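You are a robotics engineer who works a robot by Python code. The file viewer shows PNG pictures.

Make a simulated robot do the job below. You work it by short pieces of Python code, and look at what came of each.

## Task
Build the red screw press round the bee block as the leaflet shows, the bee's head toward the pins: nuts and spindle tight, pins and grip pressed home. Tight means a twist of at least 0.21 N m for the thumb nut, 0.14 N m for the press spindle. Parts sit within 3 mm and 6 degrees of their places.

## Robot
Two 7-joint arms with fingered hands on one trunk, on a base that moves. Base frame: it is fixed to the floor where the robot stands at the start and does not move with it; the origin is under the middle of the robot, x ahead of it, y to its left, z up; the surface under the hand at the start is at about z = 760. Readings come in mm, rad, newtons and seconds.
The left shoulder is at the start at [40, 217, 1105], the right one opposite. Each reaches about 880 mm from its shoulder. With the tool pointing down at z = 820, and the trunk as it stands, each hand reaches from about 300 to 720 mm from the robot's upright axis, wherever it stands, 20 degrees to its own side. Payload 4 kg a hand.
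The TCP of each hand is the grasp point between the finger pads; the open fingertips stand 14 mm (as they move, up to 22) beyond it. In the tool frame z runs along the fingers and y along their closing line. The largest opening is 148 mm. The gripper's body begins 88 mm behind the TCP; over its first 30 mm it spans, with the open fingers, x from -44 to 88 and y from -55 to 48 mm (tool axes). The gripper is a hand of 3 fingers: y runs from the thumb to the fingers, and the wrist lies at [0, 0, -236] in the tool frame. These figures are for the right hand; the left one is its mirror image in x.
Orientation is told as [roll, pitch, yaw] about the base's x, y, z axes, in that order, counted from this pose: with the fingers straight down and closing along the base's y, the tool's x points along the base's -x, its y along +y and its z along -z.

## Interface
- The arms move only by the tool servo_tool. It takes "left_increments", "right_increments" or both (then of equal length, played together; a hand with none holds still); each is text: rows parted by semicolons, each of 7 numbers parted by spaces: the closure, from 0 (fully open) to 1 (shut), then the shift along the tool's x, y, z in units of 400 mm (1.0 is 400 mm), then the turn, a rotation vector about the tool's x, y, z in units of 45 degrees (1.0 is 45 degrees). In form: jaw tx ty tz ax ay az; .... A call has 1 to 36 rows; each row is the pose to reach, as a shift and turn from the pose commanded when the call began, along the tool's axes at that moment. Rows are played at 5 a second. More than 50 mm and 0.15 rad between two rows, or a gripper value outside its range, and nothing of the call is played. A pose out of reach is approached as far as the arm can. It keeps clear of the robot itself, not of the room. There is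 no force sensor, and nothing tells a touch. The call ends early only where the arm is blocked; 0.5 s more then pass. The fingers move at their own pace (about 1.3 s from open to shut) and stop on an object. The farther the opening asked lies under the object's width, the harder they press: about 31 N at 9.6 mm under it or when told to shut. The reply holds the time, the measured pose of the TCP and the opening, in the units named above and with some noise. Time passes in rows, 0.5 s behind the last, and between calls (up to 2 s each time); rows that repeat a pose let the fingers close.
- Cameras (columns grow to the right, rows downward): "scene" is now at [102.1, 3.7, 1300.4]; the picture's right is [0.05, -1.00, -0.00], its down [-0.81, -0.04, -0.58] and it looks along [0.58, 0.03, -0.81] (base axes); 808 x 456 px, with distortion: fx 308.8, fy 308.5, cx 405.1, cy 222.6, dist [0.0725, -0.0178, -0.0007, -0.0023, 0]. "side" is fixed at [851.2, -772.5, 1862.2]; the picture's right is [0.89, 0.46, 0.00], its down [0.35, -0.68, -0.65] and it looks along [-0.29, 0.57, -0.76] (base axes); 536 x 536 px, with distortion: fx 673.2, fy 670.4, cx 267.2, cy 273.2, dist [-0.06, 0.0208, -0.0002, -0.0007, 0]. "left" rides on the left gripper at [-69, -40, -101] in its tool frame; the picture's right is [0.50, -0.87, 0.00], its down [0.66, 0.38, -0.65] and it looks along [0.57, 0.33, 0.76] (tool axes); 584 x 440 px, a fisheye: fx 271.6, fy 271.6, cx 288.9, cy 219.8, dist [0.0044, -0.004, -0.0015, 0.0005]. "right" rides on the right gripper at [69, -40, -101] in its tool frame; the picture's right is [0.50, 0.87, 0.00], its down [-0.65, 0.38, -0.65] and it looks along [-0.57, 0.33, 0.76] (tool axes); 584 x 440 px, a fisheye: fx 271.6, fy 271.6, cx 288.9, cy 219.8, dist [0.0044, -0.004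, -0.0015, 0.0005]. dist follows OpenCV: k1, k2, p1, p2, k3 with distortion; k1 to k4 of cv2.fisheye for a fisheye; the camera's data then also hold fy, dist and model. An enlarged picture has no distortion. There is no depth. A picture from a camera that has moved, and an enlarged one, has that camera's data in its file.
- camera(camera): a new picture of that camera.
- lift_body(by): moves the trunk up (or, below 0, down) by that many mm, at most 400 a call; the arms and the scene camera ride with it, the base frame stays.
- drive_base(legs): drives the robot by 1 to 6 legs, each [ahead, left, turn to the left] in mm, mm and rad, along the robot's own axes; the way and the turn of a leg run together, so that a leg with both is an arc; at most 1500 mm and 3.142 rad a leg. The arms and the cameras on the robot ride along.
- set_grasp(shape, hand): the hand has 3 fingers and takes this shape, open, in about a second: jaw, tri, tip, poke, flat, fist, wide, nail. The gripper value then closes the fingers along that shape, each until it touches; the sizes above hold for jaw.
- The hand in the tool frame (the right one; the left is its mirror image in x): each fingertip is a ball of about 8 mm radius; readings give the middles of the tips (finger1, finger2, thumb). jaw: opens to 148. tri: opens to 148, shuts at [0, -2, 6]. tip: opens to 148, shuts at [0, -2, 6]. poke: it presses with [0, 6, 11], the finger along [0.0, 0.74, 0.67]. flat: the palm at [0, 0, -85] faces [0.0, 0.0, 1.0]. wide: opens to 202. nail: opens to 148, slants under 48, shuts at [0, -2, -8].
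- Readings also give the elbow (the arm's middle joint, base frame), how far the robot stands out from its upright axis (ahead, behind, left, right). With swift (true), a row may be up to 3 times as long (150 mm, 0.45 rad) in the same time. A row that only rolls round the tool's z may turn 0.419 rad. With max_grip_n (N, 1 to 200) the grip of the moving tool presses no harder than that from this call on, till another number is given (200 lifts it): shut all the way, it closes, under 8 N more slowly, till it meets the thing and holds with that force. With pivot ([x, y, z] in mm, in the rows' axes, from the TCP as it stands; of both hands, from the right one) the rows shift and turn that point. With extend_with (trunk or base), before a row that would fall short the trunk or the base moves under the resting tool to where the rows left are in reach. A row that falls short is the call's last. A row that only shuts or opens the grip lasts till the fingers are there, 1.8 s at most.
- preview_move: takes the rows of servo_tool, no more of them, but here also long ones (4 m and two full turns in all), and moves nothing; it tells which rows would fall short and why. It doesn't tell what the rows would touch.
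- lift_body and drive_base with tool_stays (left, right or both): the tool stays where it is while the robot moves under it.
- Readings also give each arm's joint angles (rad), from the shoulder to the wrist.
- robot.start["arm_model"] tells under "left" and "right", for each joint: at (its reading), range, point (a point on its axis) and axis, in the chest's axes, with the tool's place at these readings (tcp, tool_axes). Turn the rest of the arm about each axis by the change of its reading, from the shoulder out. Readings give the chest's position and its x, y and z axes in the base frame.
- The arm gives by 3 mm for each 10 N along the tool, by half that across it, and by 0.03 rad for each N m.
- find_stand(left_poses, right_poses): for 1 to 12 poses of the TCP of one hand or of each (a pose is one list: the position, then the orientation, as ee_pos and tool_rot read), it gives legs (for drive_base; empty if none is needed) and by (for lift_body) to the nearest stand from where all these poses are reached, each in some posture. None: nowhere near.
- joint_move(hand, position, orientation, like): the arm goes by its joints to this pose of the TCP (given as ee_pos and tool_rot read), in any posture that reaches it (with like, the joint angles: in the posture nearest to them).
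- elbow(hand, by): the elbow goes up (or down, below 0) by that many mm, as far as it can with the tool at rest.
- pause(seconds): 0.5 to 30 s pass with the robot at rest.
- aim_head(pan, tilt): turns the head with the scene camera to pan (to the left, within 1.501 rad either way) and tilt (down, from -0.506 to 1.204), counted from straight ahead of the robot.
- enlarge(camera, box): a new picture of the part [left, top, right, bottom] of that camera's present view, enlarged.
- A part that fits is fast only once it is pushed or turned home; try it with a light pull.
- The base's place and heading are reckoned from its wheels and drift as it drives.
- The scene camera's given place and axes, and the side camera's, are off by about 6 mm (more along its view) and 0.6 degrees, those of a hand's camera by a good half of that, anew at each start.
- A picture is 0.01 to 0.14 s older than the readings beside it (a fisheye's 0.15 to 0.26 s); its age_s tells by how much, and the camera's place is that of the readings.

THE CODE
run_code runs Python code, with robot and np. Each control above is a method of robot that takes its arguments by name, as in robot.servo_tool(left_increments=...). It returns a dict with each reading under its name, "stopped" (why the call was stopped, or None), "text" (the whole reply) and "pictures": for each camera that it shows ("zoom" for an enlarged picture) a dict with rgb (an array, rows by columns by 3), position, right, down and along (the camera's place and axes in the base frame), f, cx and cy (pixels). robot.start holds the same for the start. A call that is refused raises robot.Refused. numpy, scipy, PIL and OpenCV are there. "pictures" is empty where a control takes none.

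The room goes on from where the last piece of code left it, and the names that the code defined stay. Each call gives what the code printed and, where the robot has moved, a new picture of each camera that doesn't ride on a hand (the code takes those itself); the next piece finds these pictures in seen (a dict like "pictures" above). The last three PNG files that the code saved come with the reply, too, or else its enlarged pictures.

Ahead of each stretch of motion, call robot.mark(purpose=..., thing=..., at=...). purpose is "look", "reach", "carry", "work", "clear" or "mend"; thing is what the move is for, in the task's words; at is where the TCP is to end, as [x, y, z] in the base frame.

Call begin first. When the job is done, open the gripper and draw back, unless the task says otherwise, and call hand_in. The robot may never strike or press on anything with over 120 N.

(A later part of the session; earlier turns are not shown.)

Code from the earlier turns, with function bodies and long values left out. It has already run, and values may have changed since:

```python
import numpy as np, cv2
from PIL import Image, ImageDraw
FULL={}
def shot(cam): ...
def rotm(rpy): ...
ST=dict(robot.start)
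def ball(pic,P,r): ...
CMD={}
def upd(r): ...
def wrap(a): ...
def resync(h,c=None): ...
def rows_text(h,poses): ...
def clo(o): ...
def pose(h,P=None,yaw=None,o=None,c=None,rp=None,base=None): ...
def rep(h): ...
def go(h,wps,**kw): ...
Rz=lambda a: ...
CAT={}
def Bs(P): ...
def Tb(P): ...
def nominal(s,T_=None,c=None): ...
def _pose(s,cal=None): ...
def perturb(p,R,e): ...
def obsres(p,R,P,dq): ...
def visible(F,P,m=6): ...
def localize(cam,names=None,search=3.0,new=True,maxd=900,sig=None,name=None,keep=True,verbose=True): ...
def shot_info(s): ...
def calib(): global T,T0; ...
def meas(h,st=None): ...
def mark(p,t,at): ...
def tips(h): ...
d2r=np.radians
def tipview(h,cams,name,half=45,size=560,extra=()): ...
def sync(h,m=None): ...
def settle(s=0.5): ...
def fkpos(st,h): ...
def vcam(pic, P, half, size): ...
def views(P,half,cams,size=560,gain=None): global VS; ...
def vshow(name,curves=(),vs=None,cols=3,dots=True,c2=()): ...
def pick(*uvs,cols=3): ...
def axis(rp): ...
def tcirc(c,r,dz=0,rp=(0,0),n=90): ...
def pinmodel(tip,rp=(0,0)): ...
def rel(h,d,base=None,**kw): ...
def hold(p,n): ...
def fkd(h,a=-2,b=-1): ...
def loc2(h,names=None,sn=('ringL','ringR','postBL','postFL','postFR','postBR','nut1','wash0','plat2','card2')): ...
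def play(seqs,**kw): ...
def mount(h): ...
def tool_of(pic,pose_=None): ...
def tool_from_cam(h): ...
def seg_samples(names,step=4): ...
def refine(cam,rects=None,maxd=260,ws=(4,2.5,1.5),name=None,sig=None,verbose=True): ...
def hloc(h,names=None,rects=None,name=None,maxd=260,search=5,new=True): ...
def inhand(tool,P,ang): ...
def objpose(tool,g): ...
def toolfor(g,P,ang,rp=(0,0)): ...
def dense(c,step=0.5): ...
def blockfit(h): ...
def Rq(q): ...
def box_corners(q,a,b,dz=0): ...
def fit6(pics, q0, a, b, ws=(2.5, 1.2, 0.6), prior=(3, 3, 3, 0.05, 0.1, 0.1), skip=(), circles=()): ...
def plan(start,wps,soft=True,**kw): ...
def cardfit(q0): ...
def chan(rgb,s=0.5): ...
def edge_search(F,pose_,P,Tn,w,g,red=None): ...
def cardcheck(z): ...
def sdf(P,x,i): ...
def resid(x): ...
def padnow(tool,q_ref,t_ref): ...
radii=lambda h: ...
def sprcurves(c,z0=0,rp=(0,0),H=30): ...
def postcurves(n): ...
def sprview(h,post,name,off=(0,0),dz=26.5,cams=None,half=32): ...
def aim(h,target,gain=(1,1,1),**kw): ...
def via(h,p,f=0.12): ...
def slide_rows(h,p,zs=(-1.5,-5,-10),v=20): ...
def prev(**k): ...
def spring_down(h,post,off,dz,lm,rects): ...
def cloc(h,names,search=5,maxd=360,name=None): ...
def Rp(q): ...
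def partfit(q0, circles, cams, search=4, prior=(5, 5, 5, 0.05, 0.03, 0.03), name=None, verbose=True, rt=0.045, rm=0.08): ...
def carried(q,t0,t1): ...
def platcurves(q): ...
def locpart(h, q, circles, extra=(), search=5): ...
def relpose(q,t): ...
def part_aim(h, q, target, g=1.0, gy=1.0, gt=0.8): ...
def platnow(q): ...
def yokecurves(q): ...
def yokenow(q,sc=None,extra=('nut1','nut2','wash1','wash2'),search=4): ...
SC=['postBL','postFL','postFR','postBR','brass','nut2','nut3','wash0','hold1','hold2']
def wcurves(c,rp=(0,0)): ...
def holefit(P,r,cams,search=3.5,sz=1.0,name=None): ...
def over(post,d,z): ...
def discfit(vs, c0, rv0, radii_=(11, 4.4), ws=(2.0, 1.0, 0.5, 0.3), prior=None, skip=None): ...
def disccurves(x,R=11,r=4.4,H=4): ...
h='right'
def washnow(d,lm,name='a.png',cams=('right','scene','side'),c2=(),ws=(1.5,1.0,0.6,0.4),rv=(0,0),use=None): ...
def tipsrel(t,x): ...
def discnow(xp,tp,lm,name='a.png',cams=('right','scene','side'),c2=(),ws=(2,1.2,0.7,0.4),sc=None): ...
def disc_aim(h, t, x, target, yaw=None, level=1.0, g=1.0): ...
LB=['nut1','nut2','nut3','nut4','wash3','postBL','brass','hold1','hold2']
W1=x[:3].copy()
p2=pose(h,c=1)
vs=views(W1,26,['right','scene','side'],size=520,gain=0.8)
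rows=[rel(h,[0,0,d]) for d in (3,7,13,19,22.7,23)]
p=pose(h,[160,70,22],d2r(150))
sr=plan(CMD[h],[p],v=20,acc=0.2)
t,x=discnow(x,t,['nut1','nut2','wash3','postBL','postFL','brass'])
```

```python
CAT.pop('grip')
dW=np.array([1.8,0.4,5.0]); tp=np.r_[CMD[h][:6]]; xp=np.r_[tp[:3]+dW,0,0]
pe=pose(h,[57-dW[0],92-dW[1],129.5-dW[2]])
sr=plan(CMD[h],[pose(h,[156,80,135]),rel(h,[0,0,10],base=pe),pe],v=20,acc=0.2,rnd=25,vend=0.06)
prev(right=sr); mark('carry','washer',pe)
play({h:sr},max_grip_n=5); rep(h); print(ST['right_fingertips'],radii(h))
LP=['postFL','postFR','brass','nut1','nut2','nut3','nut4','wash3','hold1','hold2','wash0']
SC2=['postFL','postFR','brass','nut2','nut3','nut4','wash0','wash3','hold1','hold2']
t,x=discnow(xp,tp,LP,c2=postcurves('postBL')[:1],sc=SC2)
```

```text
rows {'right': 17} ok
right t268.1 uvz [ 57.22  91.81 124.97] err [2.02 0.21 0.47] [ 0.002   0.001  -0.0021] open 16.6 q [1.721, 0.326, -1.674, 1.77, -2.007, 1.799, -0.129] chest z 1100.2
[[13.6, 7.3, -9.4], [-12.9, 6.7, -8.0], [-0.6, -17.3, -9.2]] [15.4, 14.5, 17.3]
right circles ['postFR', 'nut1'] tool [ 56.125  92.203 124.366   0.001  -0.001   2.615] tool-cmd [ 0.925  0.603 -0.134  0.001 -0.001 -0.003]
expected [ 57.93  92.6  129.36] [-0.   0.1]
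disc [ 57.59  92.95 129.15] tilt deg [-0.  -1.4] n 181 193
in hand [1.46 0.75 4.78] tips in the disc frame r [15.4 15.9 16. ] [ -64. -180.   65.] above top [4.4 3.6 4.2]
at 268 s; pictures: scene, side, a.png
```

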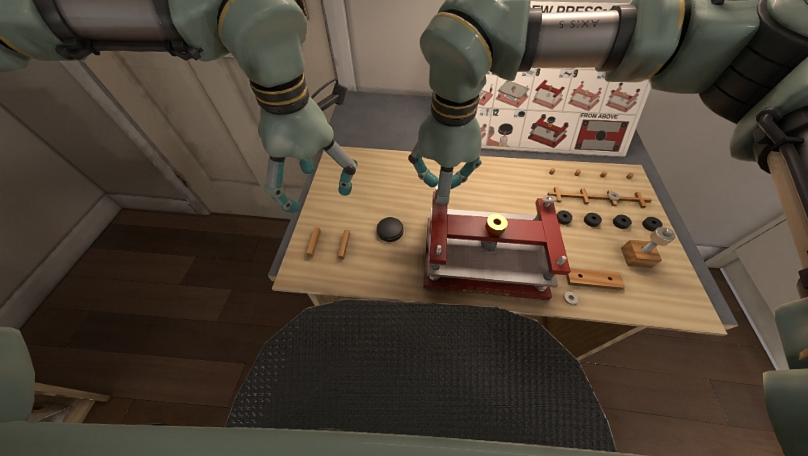

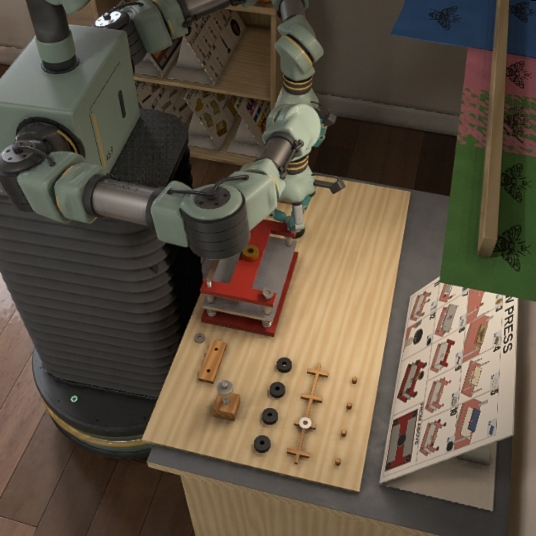

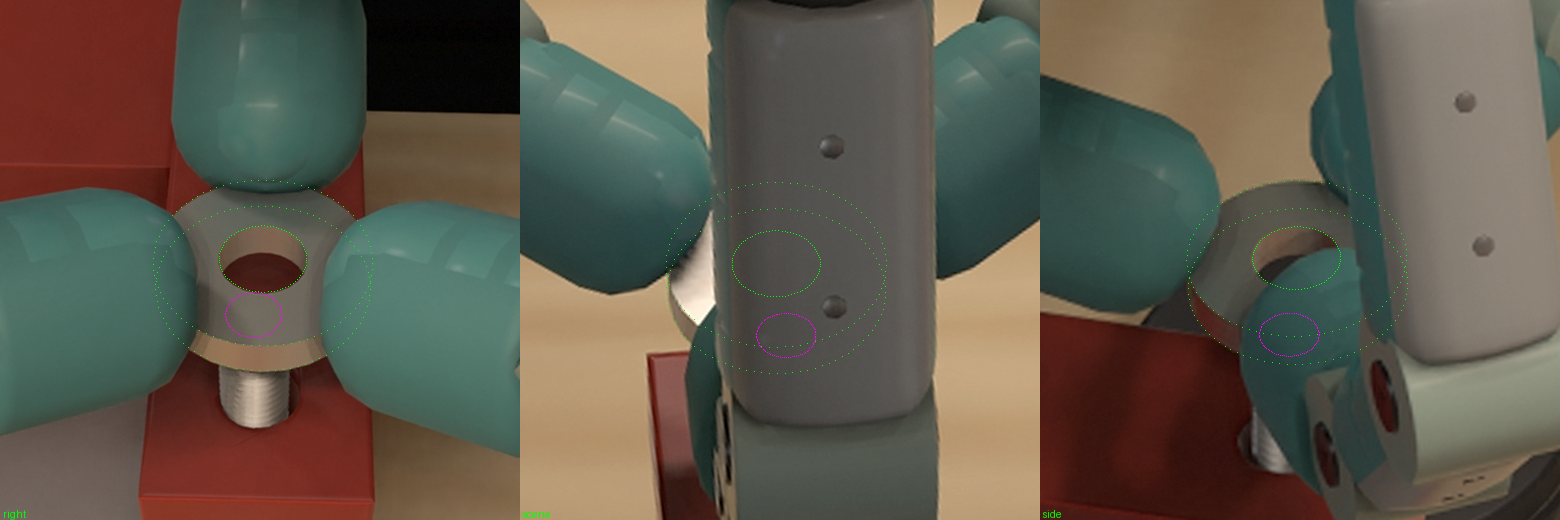

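```python
p=disc_aim(h,t,x,[57,92,124.8],level=0,g=0.75); mark('carry','washer',[55.5,91,105])
play({h:plan(CMD[h],[p],v=4)},max_grip_n=5); rep(h)
t,x=discnow(x,t,LP,c2=postcurves('postBL')[:1],sc=SC2,ws=(1.2,0.7,0.4))
```

```text
right t269.7 uvz [ 57.16  89.36 119.17] err [ 2.4  -1.53 -0.98] [ 0.001   0.001  -0.0021] open 16.6 q [1.714, 0.333, -1.677, 1.777, -2.012, 1.791, -0.126] chest z 1100.2
right circles ['postFR', 'nut1'] tool [ 55.136  90.357 119.268   0.003  -0.001   2.615] tool-cmd [ 0.377 -0.531 -0.882  0.003 -0.001 -0.003]
expected [ 56.6   91.11 124.05] [-0.1 -1.4]
disc [ 56.77  91.05 124.14] tilt deg [-0.7 -2. ] n 186 199
in hand [1.64 0.69 4.87] tips in the disc frame r [15.4 16.  16. ] [ -64. -180.   65.] above top [4.1 3.7 4.2]
at 270 s; pictures: scene, side, a.png
```

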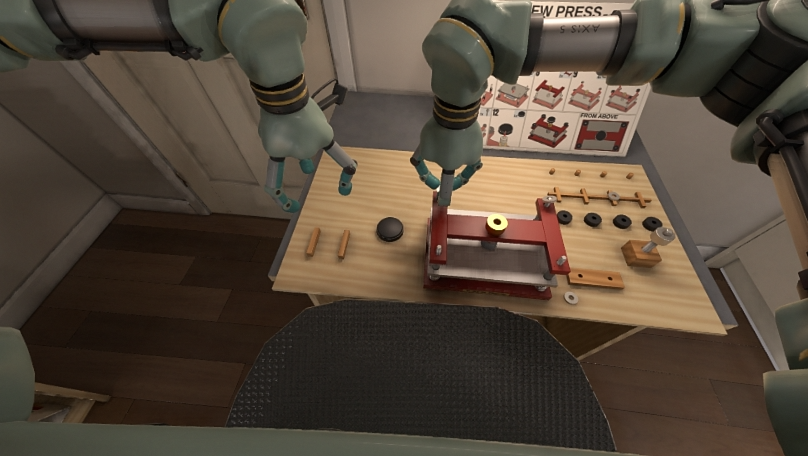

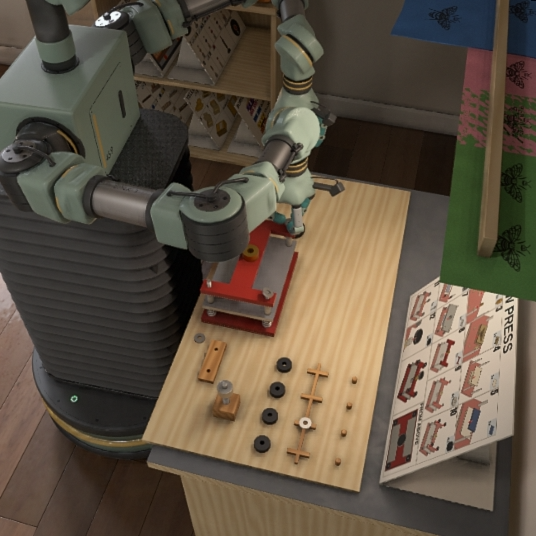

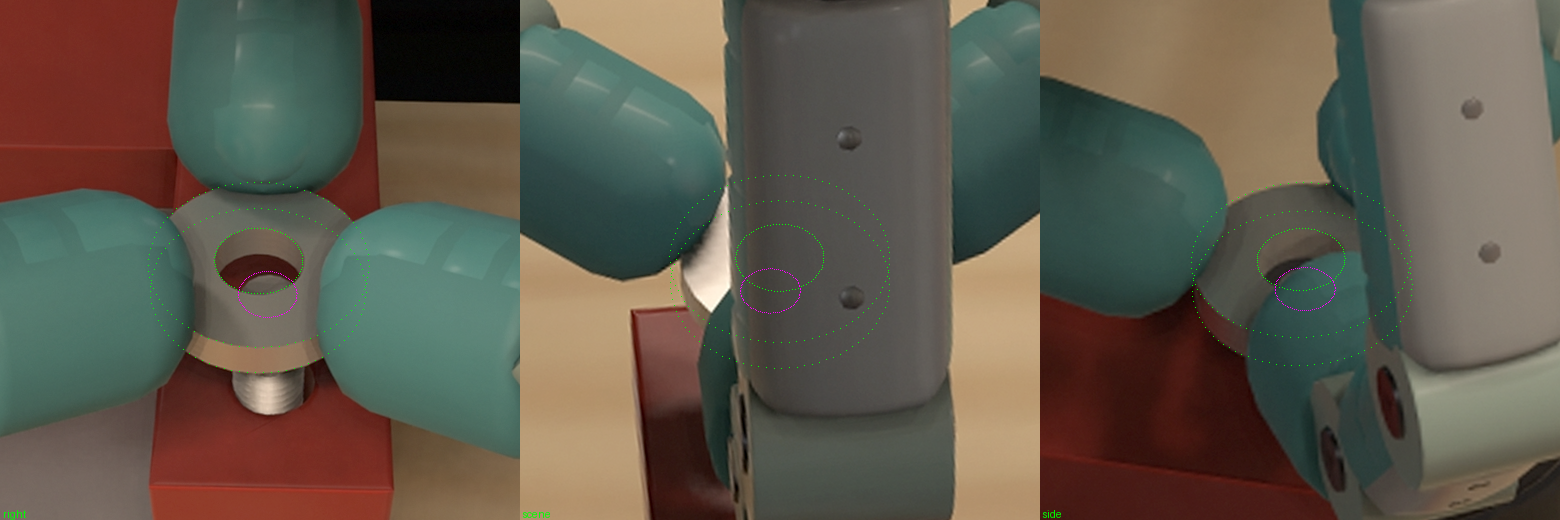

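```python
p=rel(h,[0.1,0.65,-0.3]); rows=[p]+[rel(h,[0,0,-d],base=p) for d in (1.3,3,5.5,9,12.5,14.5,14.8)]; mark('carry','washer',rows[-1])
play({h:rows},max_grip_n=5); rep(h); print(radii(h))
t,x=discnow(x,t,LP,c2=postcurves('postBL')[:1],sc=SC2,ws=(1.2,0.7,0.4))
vs=views([57,-92,117],20,['scene','side','right'],size=520,gain=0.8); vshow('b.png',[],c2=postcurves('postBR')[:1])
```

```text
right t271.5 uvz [ 56.46  90.75 103.97] err [ 1.6  -0.79 -1.08] [ 0.002   0.001  -0.0021] open 16.9 q [1.686, 0.328, -1.689, 1.78, -2.033, 1.772, -0.108] chest z 1100.2
[15.4, 13.8, 17.0]
right circles ['nut1'] tool [ 54.606  91.813 105.608   0.001  -0.001   2.615] tool-cmd [-0.253  0.275  0.558  0.001 -0.001 -0.003]
expected [ 56.24  92.5  110.48] [-0.6 -2.1]
disc [ 56.03  93.03 109.76] tilt deg [-0.6  1.5] n 126 177
in hand [1.42 1.22 4.16] tips in the disc frame r [15.8 15.3 15.2] [ -66. -180.   62.] above top [5.2 4.9 3.8]
at 272 s; pictures: scene, side, a.png, b.png
```

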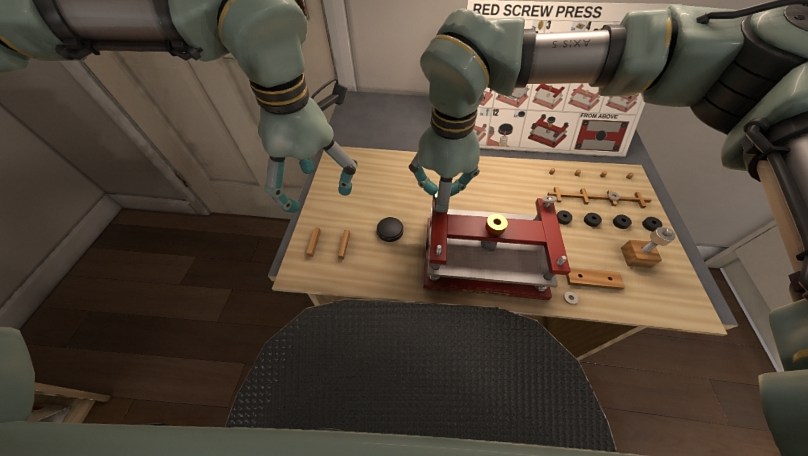

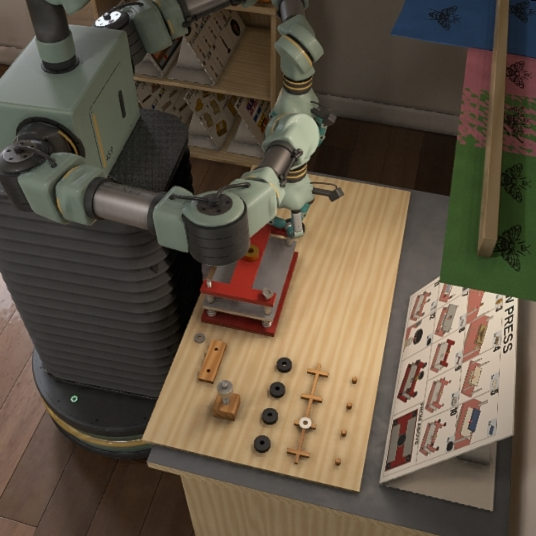

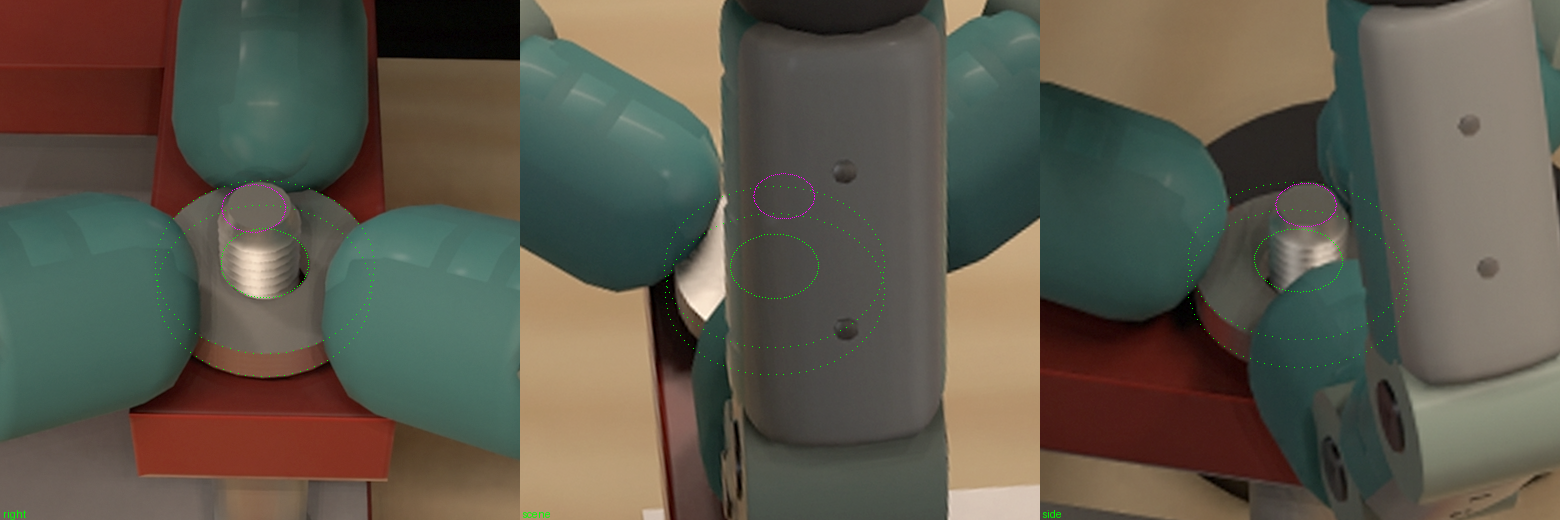

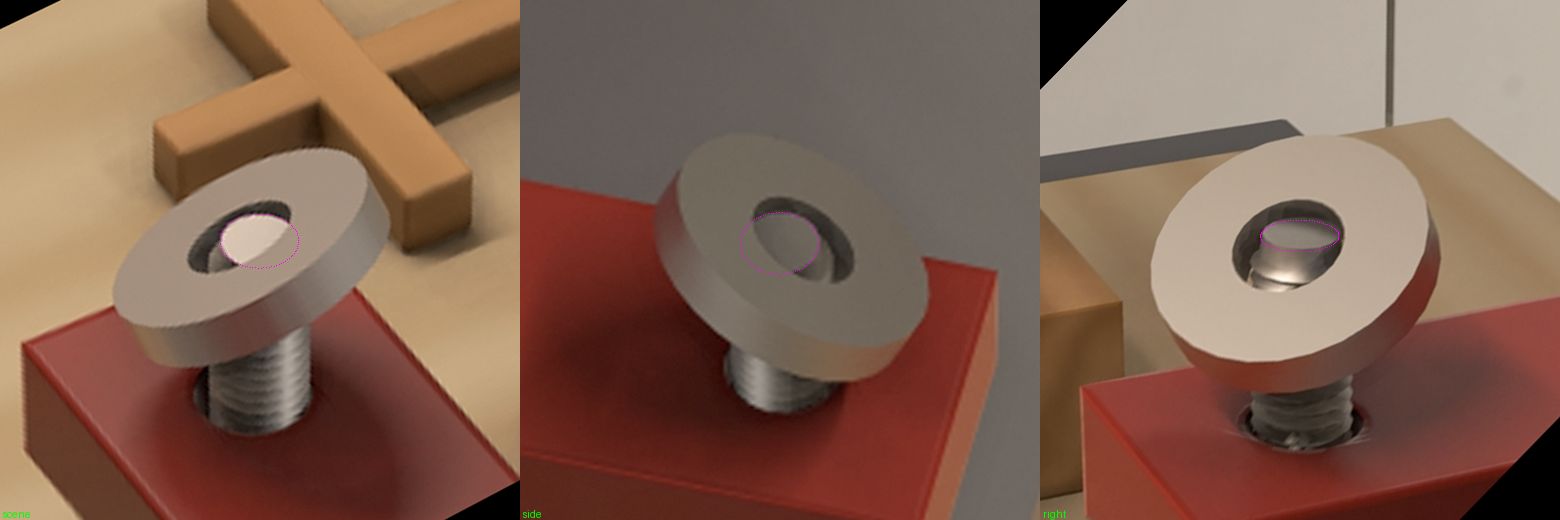

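```python
X,e=pick((240,237),(803,240),(1288,245)); print(X.round(2),e)
xb=discfit(vs,X,[-0.35,0.35],ws=(2,1.2,0.7,0.4),prior=[1,1,1,0.5,0.5])
n=axis(xb[3:])[:,2]; up=np.array([0,0,1.])-n*n[2]; up/=np.linalg.norm(up); hi=xb[:3]+11*up; print('normal',n.round(2),'high edge',hi.round(1))
o1=pose(h,o=40); mark('clear','washer',o1)
play({h:[o1]},max_grip_n=5); print(radii(h))
dirh=np.array([up[0],up[1]])/np.hypot(*up[:2]); pt=np.array([57,-92])+dirh*8.5; print(pt)
tg=np.array([pt[0]+28,pt[1],hi[2]+5])
sr=plan(CMD[h],[rel(h,[0,0,34]),pose(h,tg+[0,0,9]),pose(h,tg)],rnd=20); prev(right=sr); mark('mend','washer',tg)
play({h:sr}); rep(h); print(ST['right_fingertips'])
LP=['postBL','postFL','postFR','brass','nut1','nut2','nut3','nut4','wash3','hold1','hold2','wash0']
t=cloc(h,LP); localize('scene',SC2)
vs=views([57,92,108],22,['scene','side'],size=520,gain=0.8); vshow('a.png',wcurves([57,92,103]),cols=2)
Tt=t[:3]+np.array(ST[h+'_fingertips'])@rotm(t[3:]).T; print(Tt.round(1))
vs=views([57,-92,122],26,['right','scene','side'],size=520,gain=0.8); vshow('b.png',disccurves(xb))
```

```text
[ 58.46 -91.06 118.77] [0.1, 0.17, 0.12]
disc [ 58.41 -91.03 118.84] tilt deg [-16.7  25.2] n 371 422
normal [0.42 0.28 0.86] high edge [ 50.5 -96.3 124.4]
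[27.4, 27.1, 28.2]
[ 49.9218 -96.7064]
rows {'right': 10} ok
right t276.2 uvz [ 81.18 -95.7  129.87] err [3.26 1.   0.5 ] [ 0.001   0.001  -0.0021] open 38.8 q [1.799, 0.777, -1.777, 1.868, -1.988, 1.784, -0.485] chest z 1100.6
[[23.9, 13.5, -9.2], [-23.8, 13.0, -8.2], [0.1, -28.2, -9.7]]
right circles ['nut1', 'nut2', 'nut3', 'nut4', 'wash3', 'wash0'] tool [ 78.103 -96.709 128.833   0.001  -0.001   2.616] tool-cmd [ 0.181 -0.003 -0.541  0.001 -0.001 -0.002]
loc scene 10 shift [-0.12 -0.16  0.07] [-0.      0.0001  0.0003] res 0.02 
[[  92.  -120.4  138. ]
 [  51.   -96.   137.1]
 [  92.3  -72.4  138.5]]
at 276 s; pictures: scene, side, a.png, b.png
```

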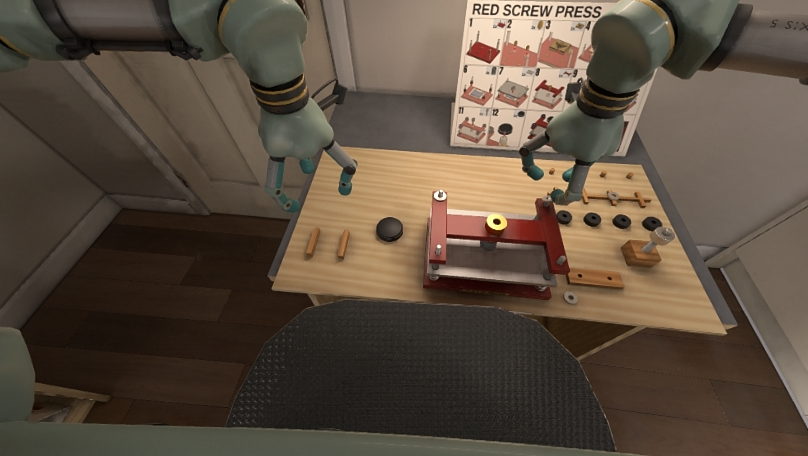

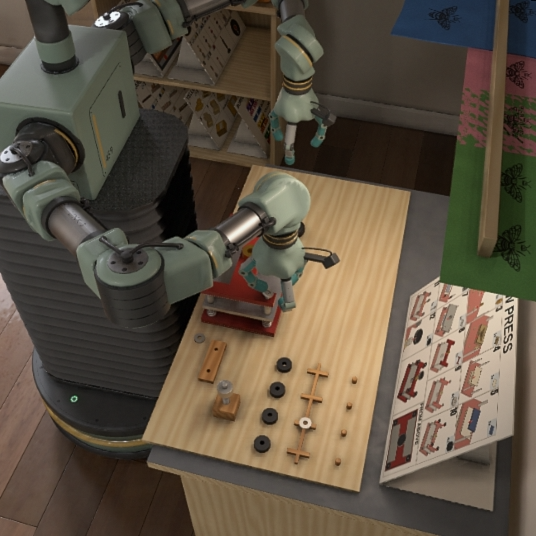

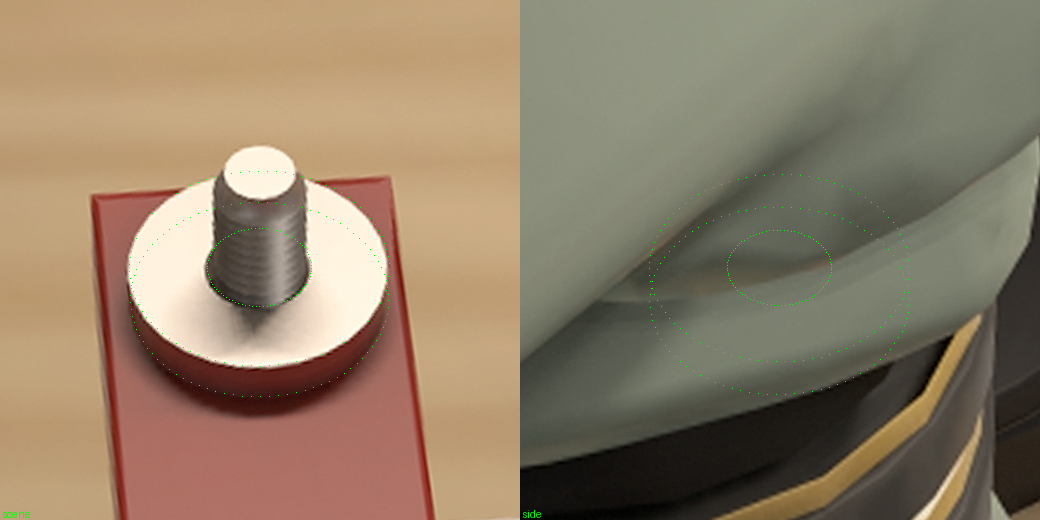

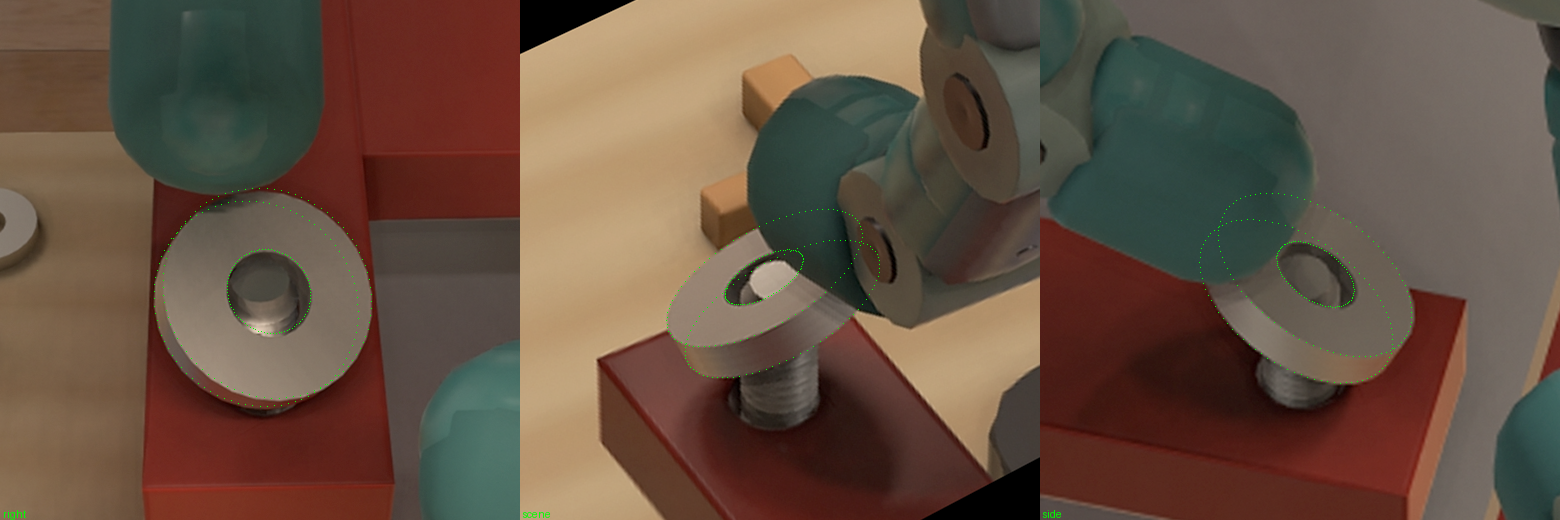

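```python
e=np.r_[dirh,0]
rows=[rel(h,e*a+[0,0,-d]) for a,d in [(0,2),(0.3,4),(1,5.7),(1.7,7.2),(2.3,8.7),(2.8,10),(2.8,10.3)]]; mark('mend','washer',rows[-1])
play({h:rows}); rep(h)
t=cloc(h,LP); localize('scene',SC2)
vs=views([57,-92,114],26,['right','scene','side'],size=520,gain=0.8); vshow('b.png',wcurves([57,-92,103]))
```

```text
right t277.8 uvz [ 77.91 -99.15 118.97] err [ 2.32 -0.89 -0.1 ] [ 0.001   0.001  -0.0021] open 38.8 q [1.778, 0.785, -1.78, 1.88, -2.0, 1.766, -0.473] chest z 1100.6
right circles ['nut1', 'nut2', 'nut3', 'nut4', 'wash3', 'hold1', 'hold2', 'wash0'] tool [ 76.065 -98.378 119.424   0.001  -0.002   2.616] tool-cmd [ 0.475 -0.122  0.35   0.001 -0.002 -0.002]
loc scene 10 shift [-0.11 -0.19  0.04] [0.     0.     0.0003] res 0.03
at 278 s; pictures: scene, side, b.png
```

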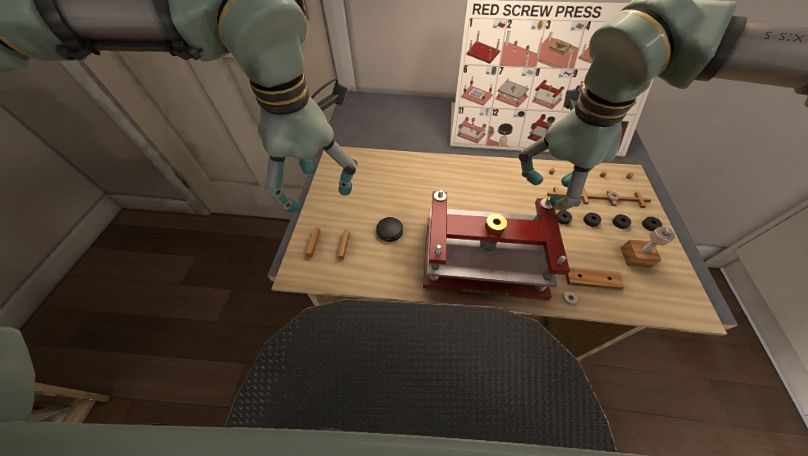

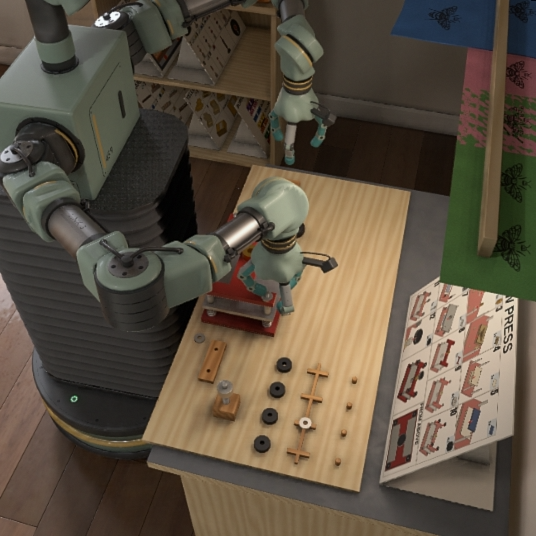

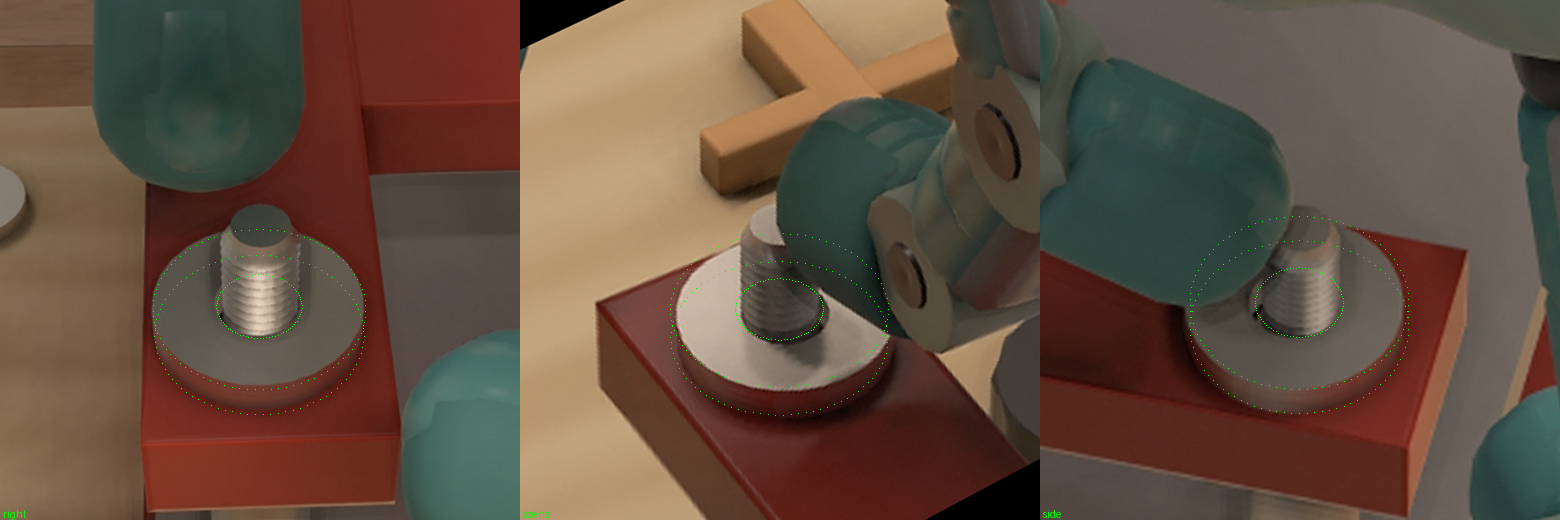

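```python
W3=np.array([175,-281.9,12.]); e315=np.array([0.7071,-0.7071,0])
hc=W3-25*e315; tg=[hc[0],hc[1],18]
sr=plan(CMD[h],[rel(h,[0,0,14]),pose(h,[140,-225,125],d2r(160),o=34),pose(h,[tg[0],tg[1],60],d2r(165),o=34),pose(h,tg,d2r(165),o=34)],rnd=25)
print(np.array(sr)[:,:3].round(0).tolist()); prev(right=sr); mark('reach','washer',tg)
play({h:sr}); rep(h); print(ST['right_fingertips'])
RW=['nut1','nut2','nut3','nut4','hold1','hold2','postBR']
t=cloc(h,RW); SC=['postBL','postFL','postFR','postBR','brass','nut2','nut3','nut4','wash0','hold1','hold2']; localize('scene',SC)
Tt=t[:3]+np.array(ST[h+'_fingertips'])@rotm(t[3:]).T; print(Tt.round(1))
vs=views(W3+[0,0,5],30,['right','scene','side'],size=520,gain=0.8); vshow('b.png',wcurves(W3-[0,0,4]),c2=[ball(vs[0],Tt[0],8)])
```

```text
[[77.0, -101.0, 130.0], [88.0, -124.0, 131.0], [105.0, -157.0, 129.0], [122.0, -190.0, 127.0], [139.0, -223.0, 120.0], [149.0, -245.0, 92.0], [156.0, -261.0, 62.0], [157.0, -264.0, 37.0], [157.0, -264.0, 22.0], [157.0, -264.0, 18.0], [157.0, -264.0, 18.0]]
rows {'right': 11} ok
right t280.1 uvz [ 159.5  -264.72   16.47] err [ 2.18 -0.49 -1.53] [0.003  0.002  0.0021] open 33.4 q [1.6, 0.892, -1.885, 1.351, -1.941, 1.532, -1.269] chest z 1099.8
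[[22.3, 12.4, -7.9], [-21.0, 11.9, -7.9], [0.0, -25.1, -7.5]]
right circles ['nut2', 'nut4', 'hold2'] tool [ 157.415 -265.641   17.811    0.002   -0.       2.884] tool-cmd [ 0.093 -1.419 -0.189  0.002 -0.     0.004]
loc scene 11 shift [-0.12 -0.28  0.03] [0.     0.     0.0003] res 0.03 
[[ 175.8 -283.3   25.7]
 [ 134.1 -271.8   25.7]
 [ 163.8 -241.4   25.3]]
at 280 s; pictures: scene, side, b.png
```

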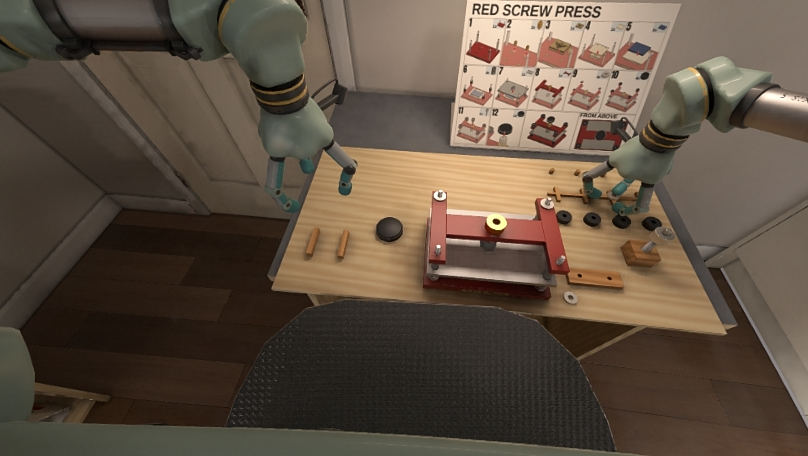

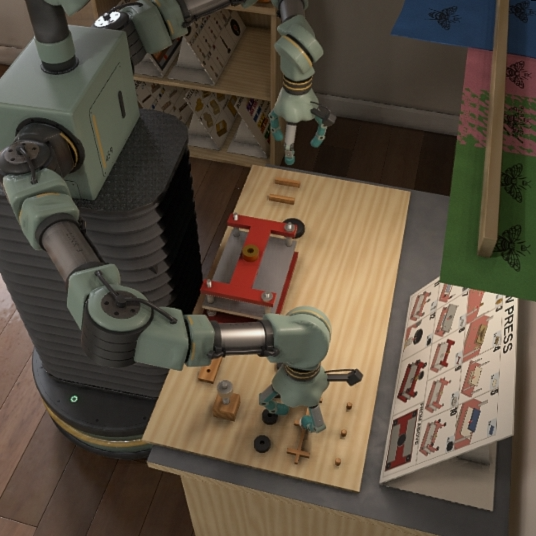

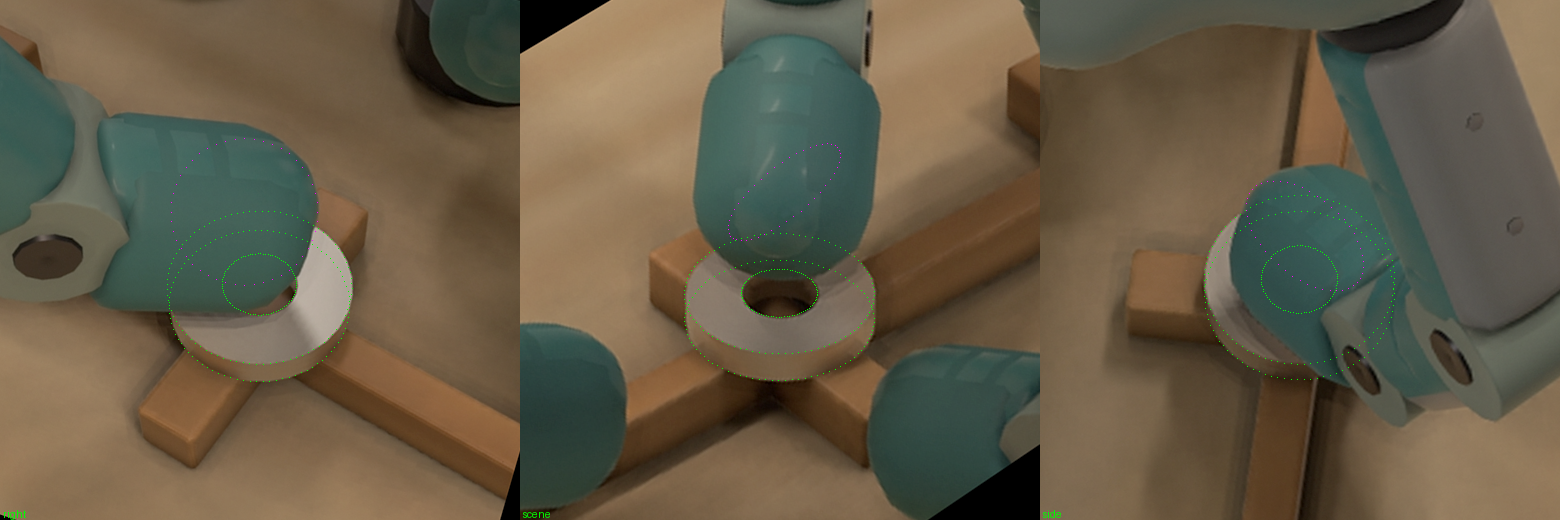

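```python
import glob,os
fs=sorted(glob.glob('/workdir/runs/start0/tk*.py'),key=lambda f:(len(f),f))
print([(os.path.basename(f),os.path.getsize(f)) for f in fs])
import inspect
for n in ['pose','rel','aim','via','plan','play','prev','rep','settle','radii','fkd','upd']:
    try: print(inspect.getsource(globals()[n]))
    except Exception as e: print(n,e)
```

```text
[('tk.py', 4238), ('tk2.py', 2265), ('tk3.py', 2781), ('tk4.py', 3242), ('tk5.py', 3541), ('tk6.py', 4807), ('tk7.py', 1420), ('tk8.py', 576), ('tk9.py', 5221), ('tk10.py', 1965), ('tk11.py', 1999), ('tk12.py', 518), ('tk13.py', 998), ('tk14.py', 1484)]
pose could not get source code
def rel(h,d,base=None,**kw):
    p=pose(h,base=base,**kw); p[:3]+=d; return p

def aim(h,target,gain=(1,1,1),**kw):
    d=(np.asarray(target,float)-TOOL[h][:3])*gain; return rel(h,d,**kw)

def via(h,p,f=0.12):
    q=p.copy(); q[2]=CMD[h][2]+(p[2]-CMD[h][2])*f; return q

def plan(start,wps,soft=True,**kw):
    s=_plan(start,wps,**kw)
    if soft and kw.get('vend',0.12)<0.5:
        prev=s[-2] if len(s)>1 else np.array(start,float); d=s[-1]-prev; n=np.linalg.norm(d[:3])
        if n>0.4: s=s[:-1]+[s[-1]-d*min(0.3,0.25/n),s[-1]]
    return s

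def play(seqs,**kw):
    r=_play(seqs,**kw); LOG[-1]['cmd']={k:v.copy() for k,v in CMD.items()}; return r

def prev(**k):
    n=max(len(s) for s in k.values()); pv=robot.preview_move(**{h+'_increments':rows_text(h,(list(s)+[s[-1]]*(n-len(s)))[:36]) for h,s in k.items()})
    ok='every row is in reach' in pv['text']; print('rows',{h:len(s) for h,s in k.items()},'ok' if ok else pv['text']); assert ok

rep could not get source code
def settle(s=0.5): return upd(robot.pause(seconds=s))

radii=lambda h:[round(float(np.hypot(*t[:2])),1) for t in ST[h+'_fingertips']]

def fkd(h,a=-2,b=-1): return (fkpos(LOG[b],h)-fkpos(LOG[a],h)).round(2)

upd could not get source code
at 280 s; pictures: none, as the robot has not moved
```

```python
t=cloc('right',RW); localize('scene',SC)
vs=views(W3+[0,0,0],45,['right','scene','side'],size=520,gain=0.8); vshow('a.png',disccurves(np.r_[W3,0,0]))
shot('scene'); Image.fromarray(FULL['scene'].rgb).resize((1616,912),Image.LANCZOS).save('b.png')
Image.fromarray(FULL['right'].rgb).resize((1168,880),Image.LANCZOS).save('c.png')
print(tips('right').round(1), ST['right_joint angles'])
```

```text
right circles ['nut2', 'nut4', 'hold2'] tool [ 157.416 -265.639   17.812    0.002   -0.       2.884] tool-cmd [ 0.093 -1.417 -0.188  0.002 -0.     0.004]
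loc scene 11 shift [-0.12 -0.28  0.03] [0.     0.     0.0003] res 0.03 
[[ 177.9 -282.4   24.5]
 [ 136.1 -270.8   24.4]
 [ 165.9 -240.4   23.9]] [1.6, 0.892, -1.885, 1.351, -1.941, 1.532, -1.269]
at 280 s; pictures: a.png, b.png, c.png
```

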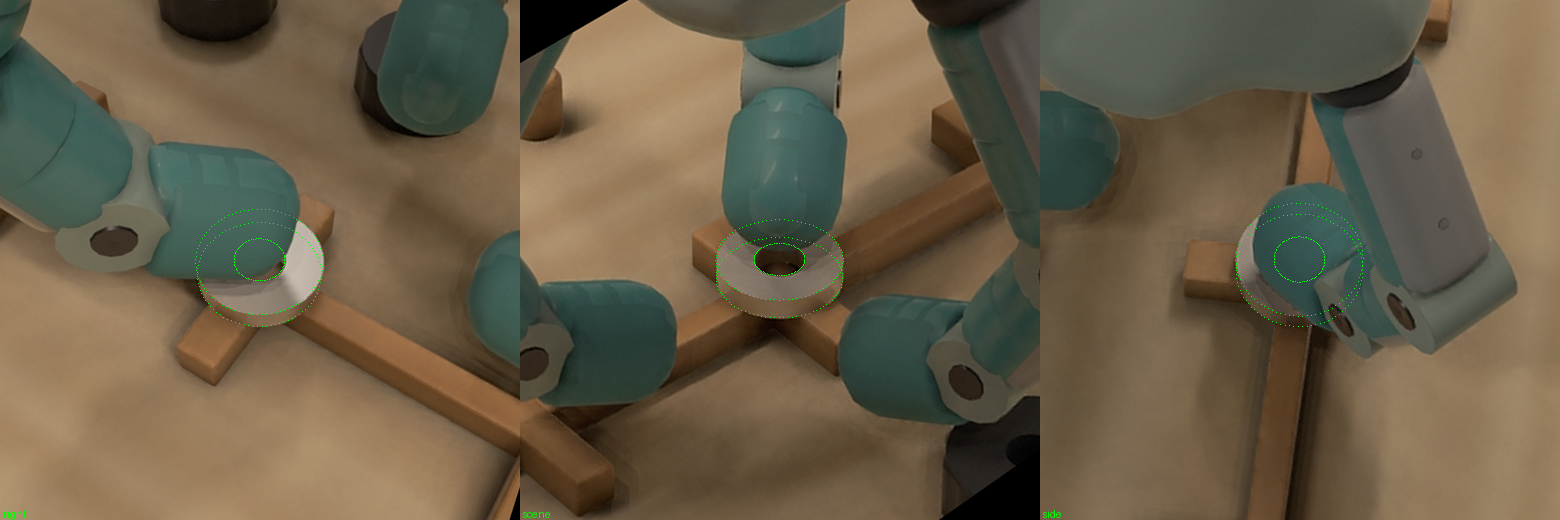

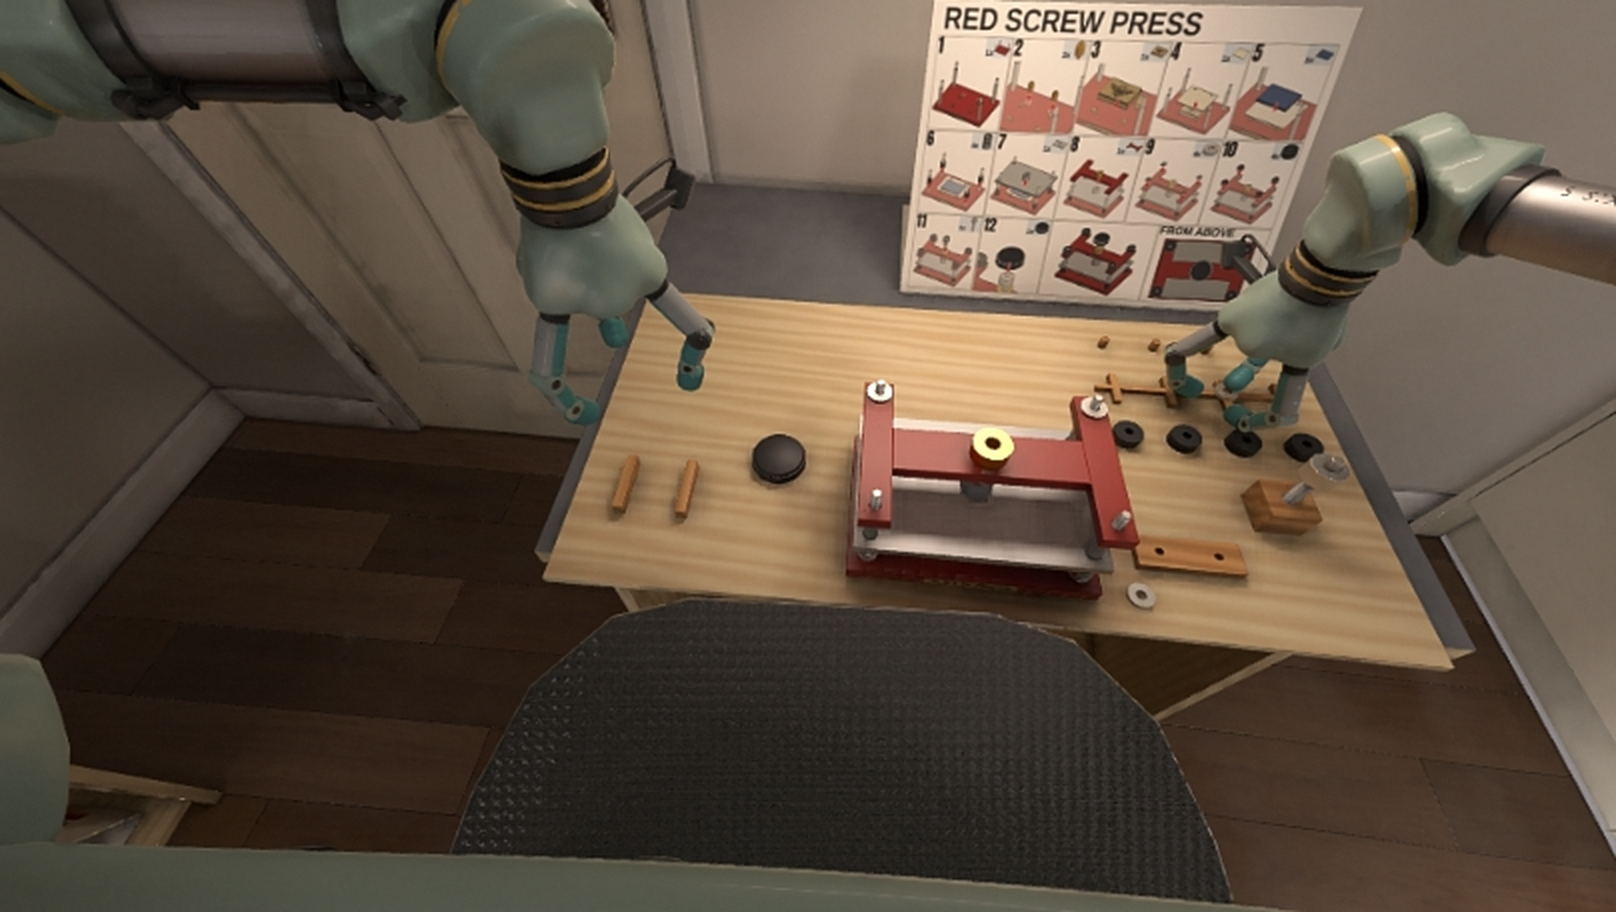

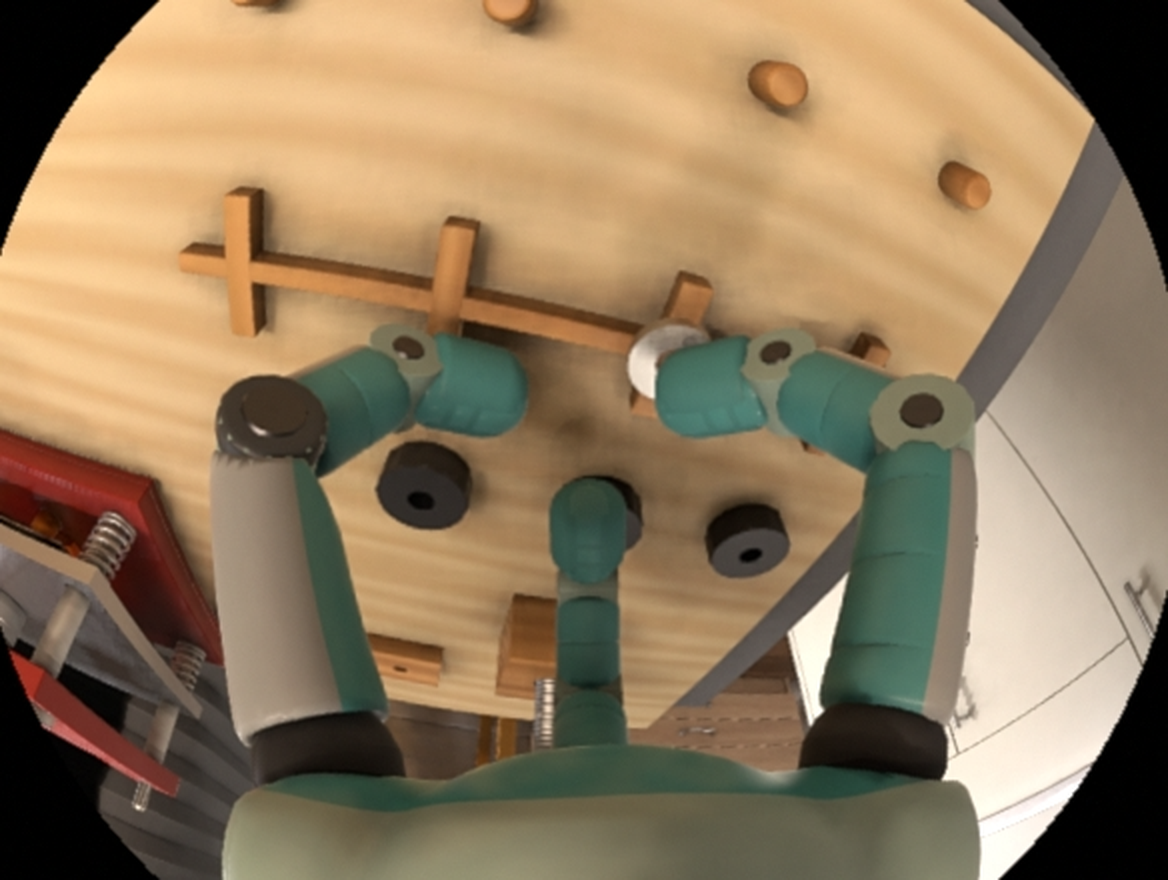

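```python
h='right'
W3n=W3+[5.8,-5.8,0]
p1=rel(h,[0,0,-7.9]); p2=rel(h,[5.0,-4.4,0],base=p1); p3=rel(h,[0,0,8.5],base=p2)
p4=aim(h,[W3n[0],W3n[1],16.5])
rows=plan(CMD[h],[p1],v=6,acc=0.6)+plan(p1,[p2],v=4,acc=0.6)+plan(p2,[p3,p4],v=12,acc=0.4,rnd=2)
prev(right=rows)
mark('reach','washer',Bs(p4[:3])*0+p4[:3]); play({h:rows}); rep(h)
CAT.pop('wash3'); SC2=[n for n in SC2 if n in CAT]; LP=[n for n in LP if n in CAT]; LB=[n for n in LB if n in CAT]
t=cloc(h,RW); localize('scene',SC)
X=holefit(W3n,4.4,['right','scene','side'],sz=0.3)
vs=views(X,40,['right','scene','side'],size=520,gain=0.8); x=discfit(vs,X,(0,0),ws=(1.5,1,0.5),prior=[2,2,0.3,0.05,0.05]); vshow('a.png',disccurves(x)); tipsrel(t,x)
```

```text
rows {'right': 15} ok
right t283.3 uvz [ 181.87 -287.62   16.77] err [ 1.16 -1.34  0.09] [ 0.     -0.002   0.0021] open 34.0 q [1.587, 0.845, -1.881, 1.169, -1.895, 1.545, -1.414] chest z 1099.8
right circles ['nut1', 'nut2', 'nut3', 'nut4'] tool [ 179.635 -287.291   15.402   -0.      -0.003    2.881] tool-cmd [-1.072 -1.008 -1.286 -0.    -0.003  0.002]
loc scene 11 shift [-0.17 -0.27  0.02] [0.     0.     0.0003] res 0.03 
hole [ 177.68 -283.94   12.04] {'right': 0.02, 'scene': 0.04, 'side': 0.06}
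disc [ 177.72 -283.89   12.07] tilt deg [ 0.2 -0.1] n 396 408
in hand [-1.91  3.4  -3.33] tips in the disc frame r [29.2 23.4 22.2] [ -47. -156.   69.] above top [11.8 11.3 11.4]
at 283 s; pictures: scene, side, a.png
```

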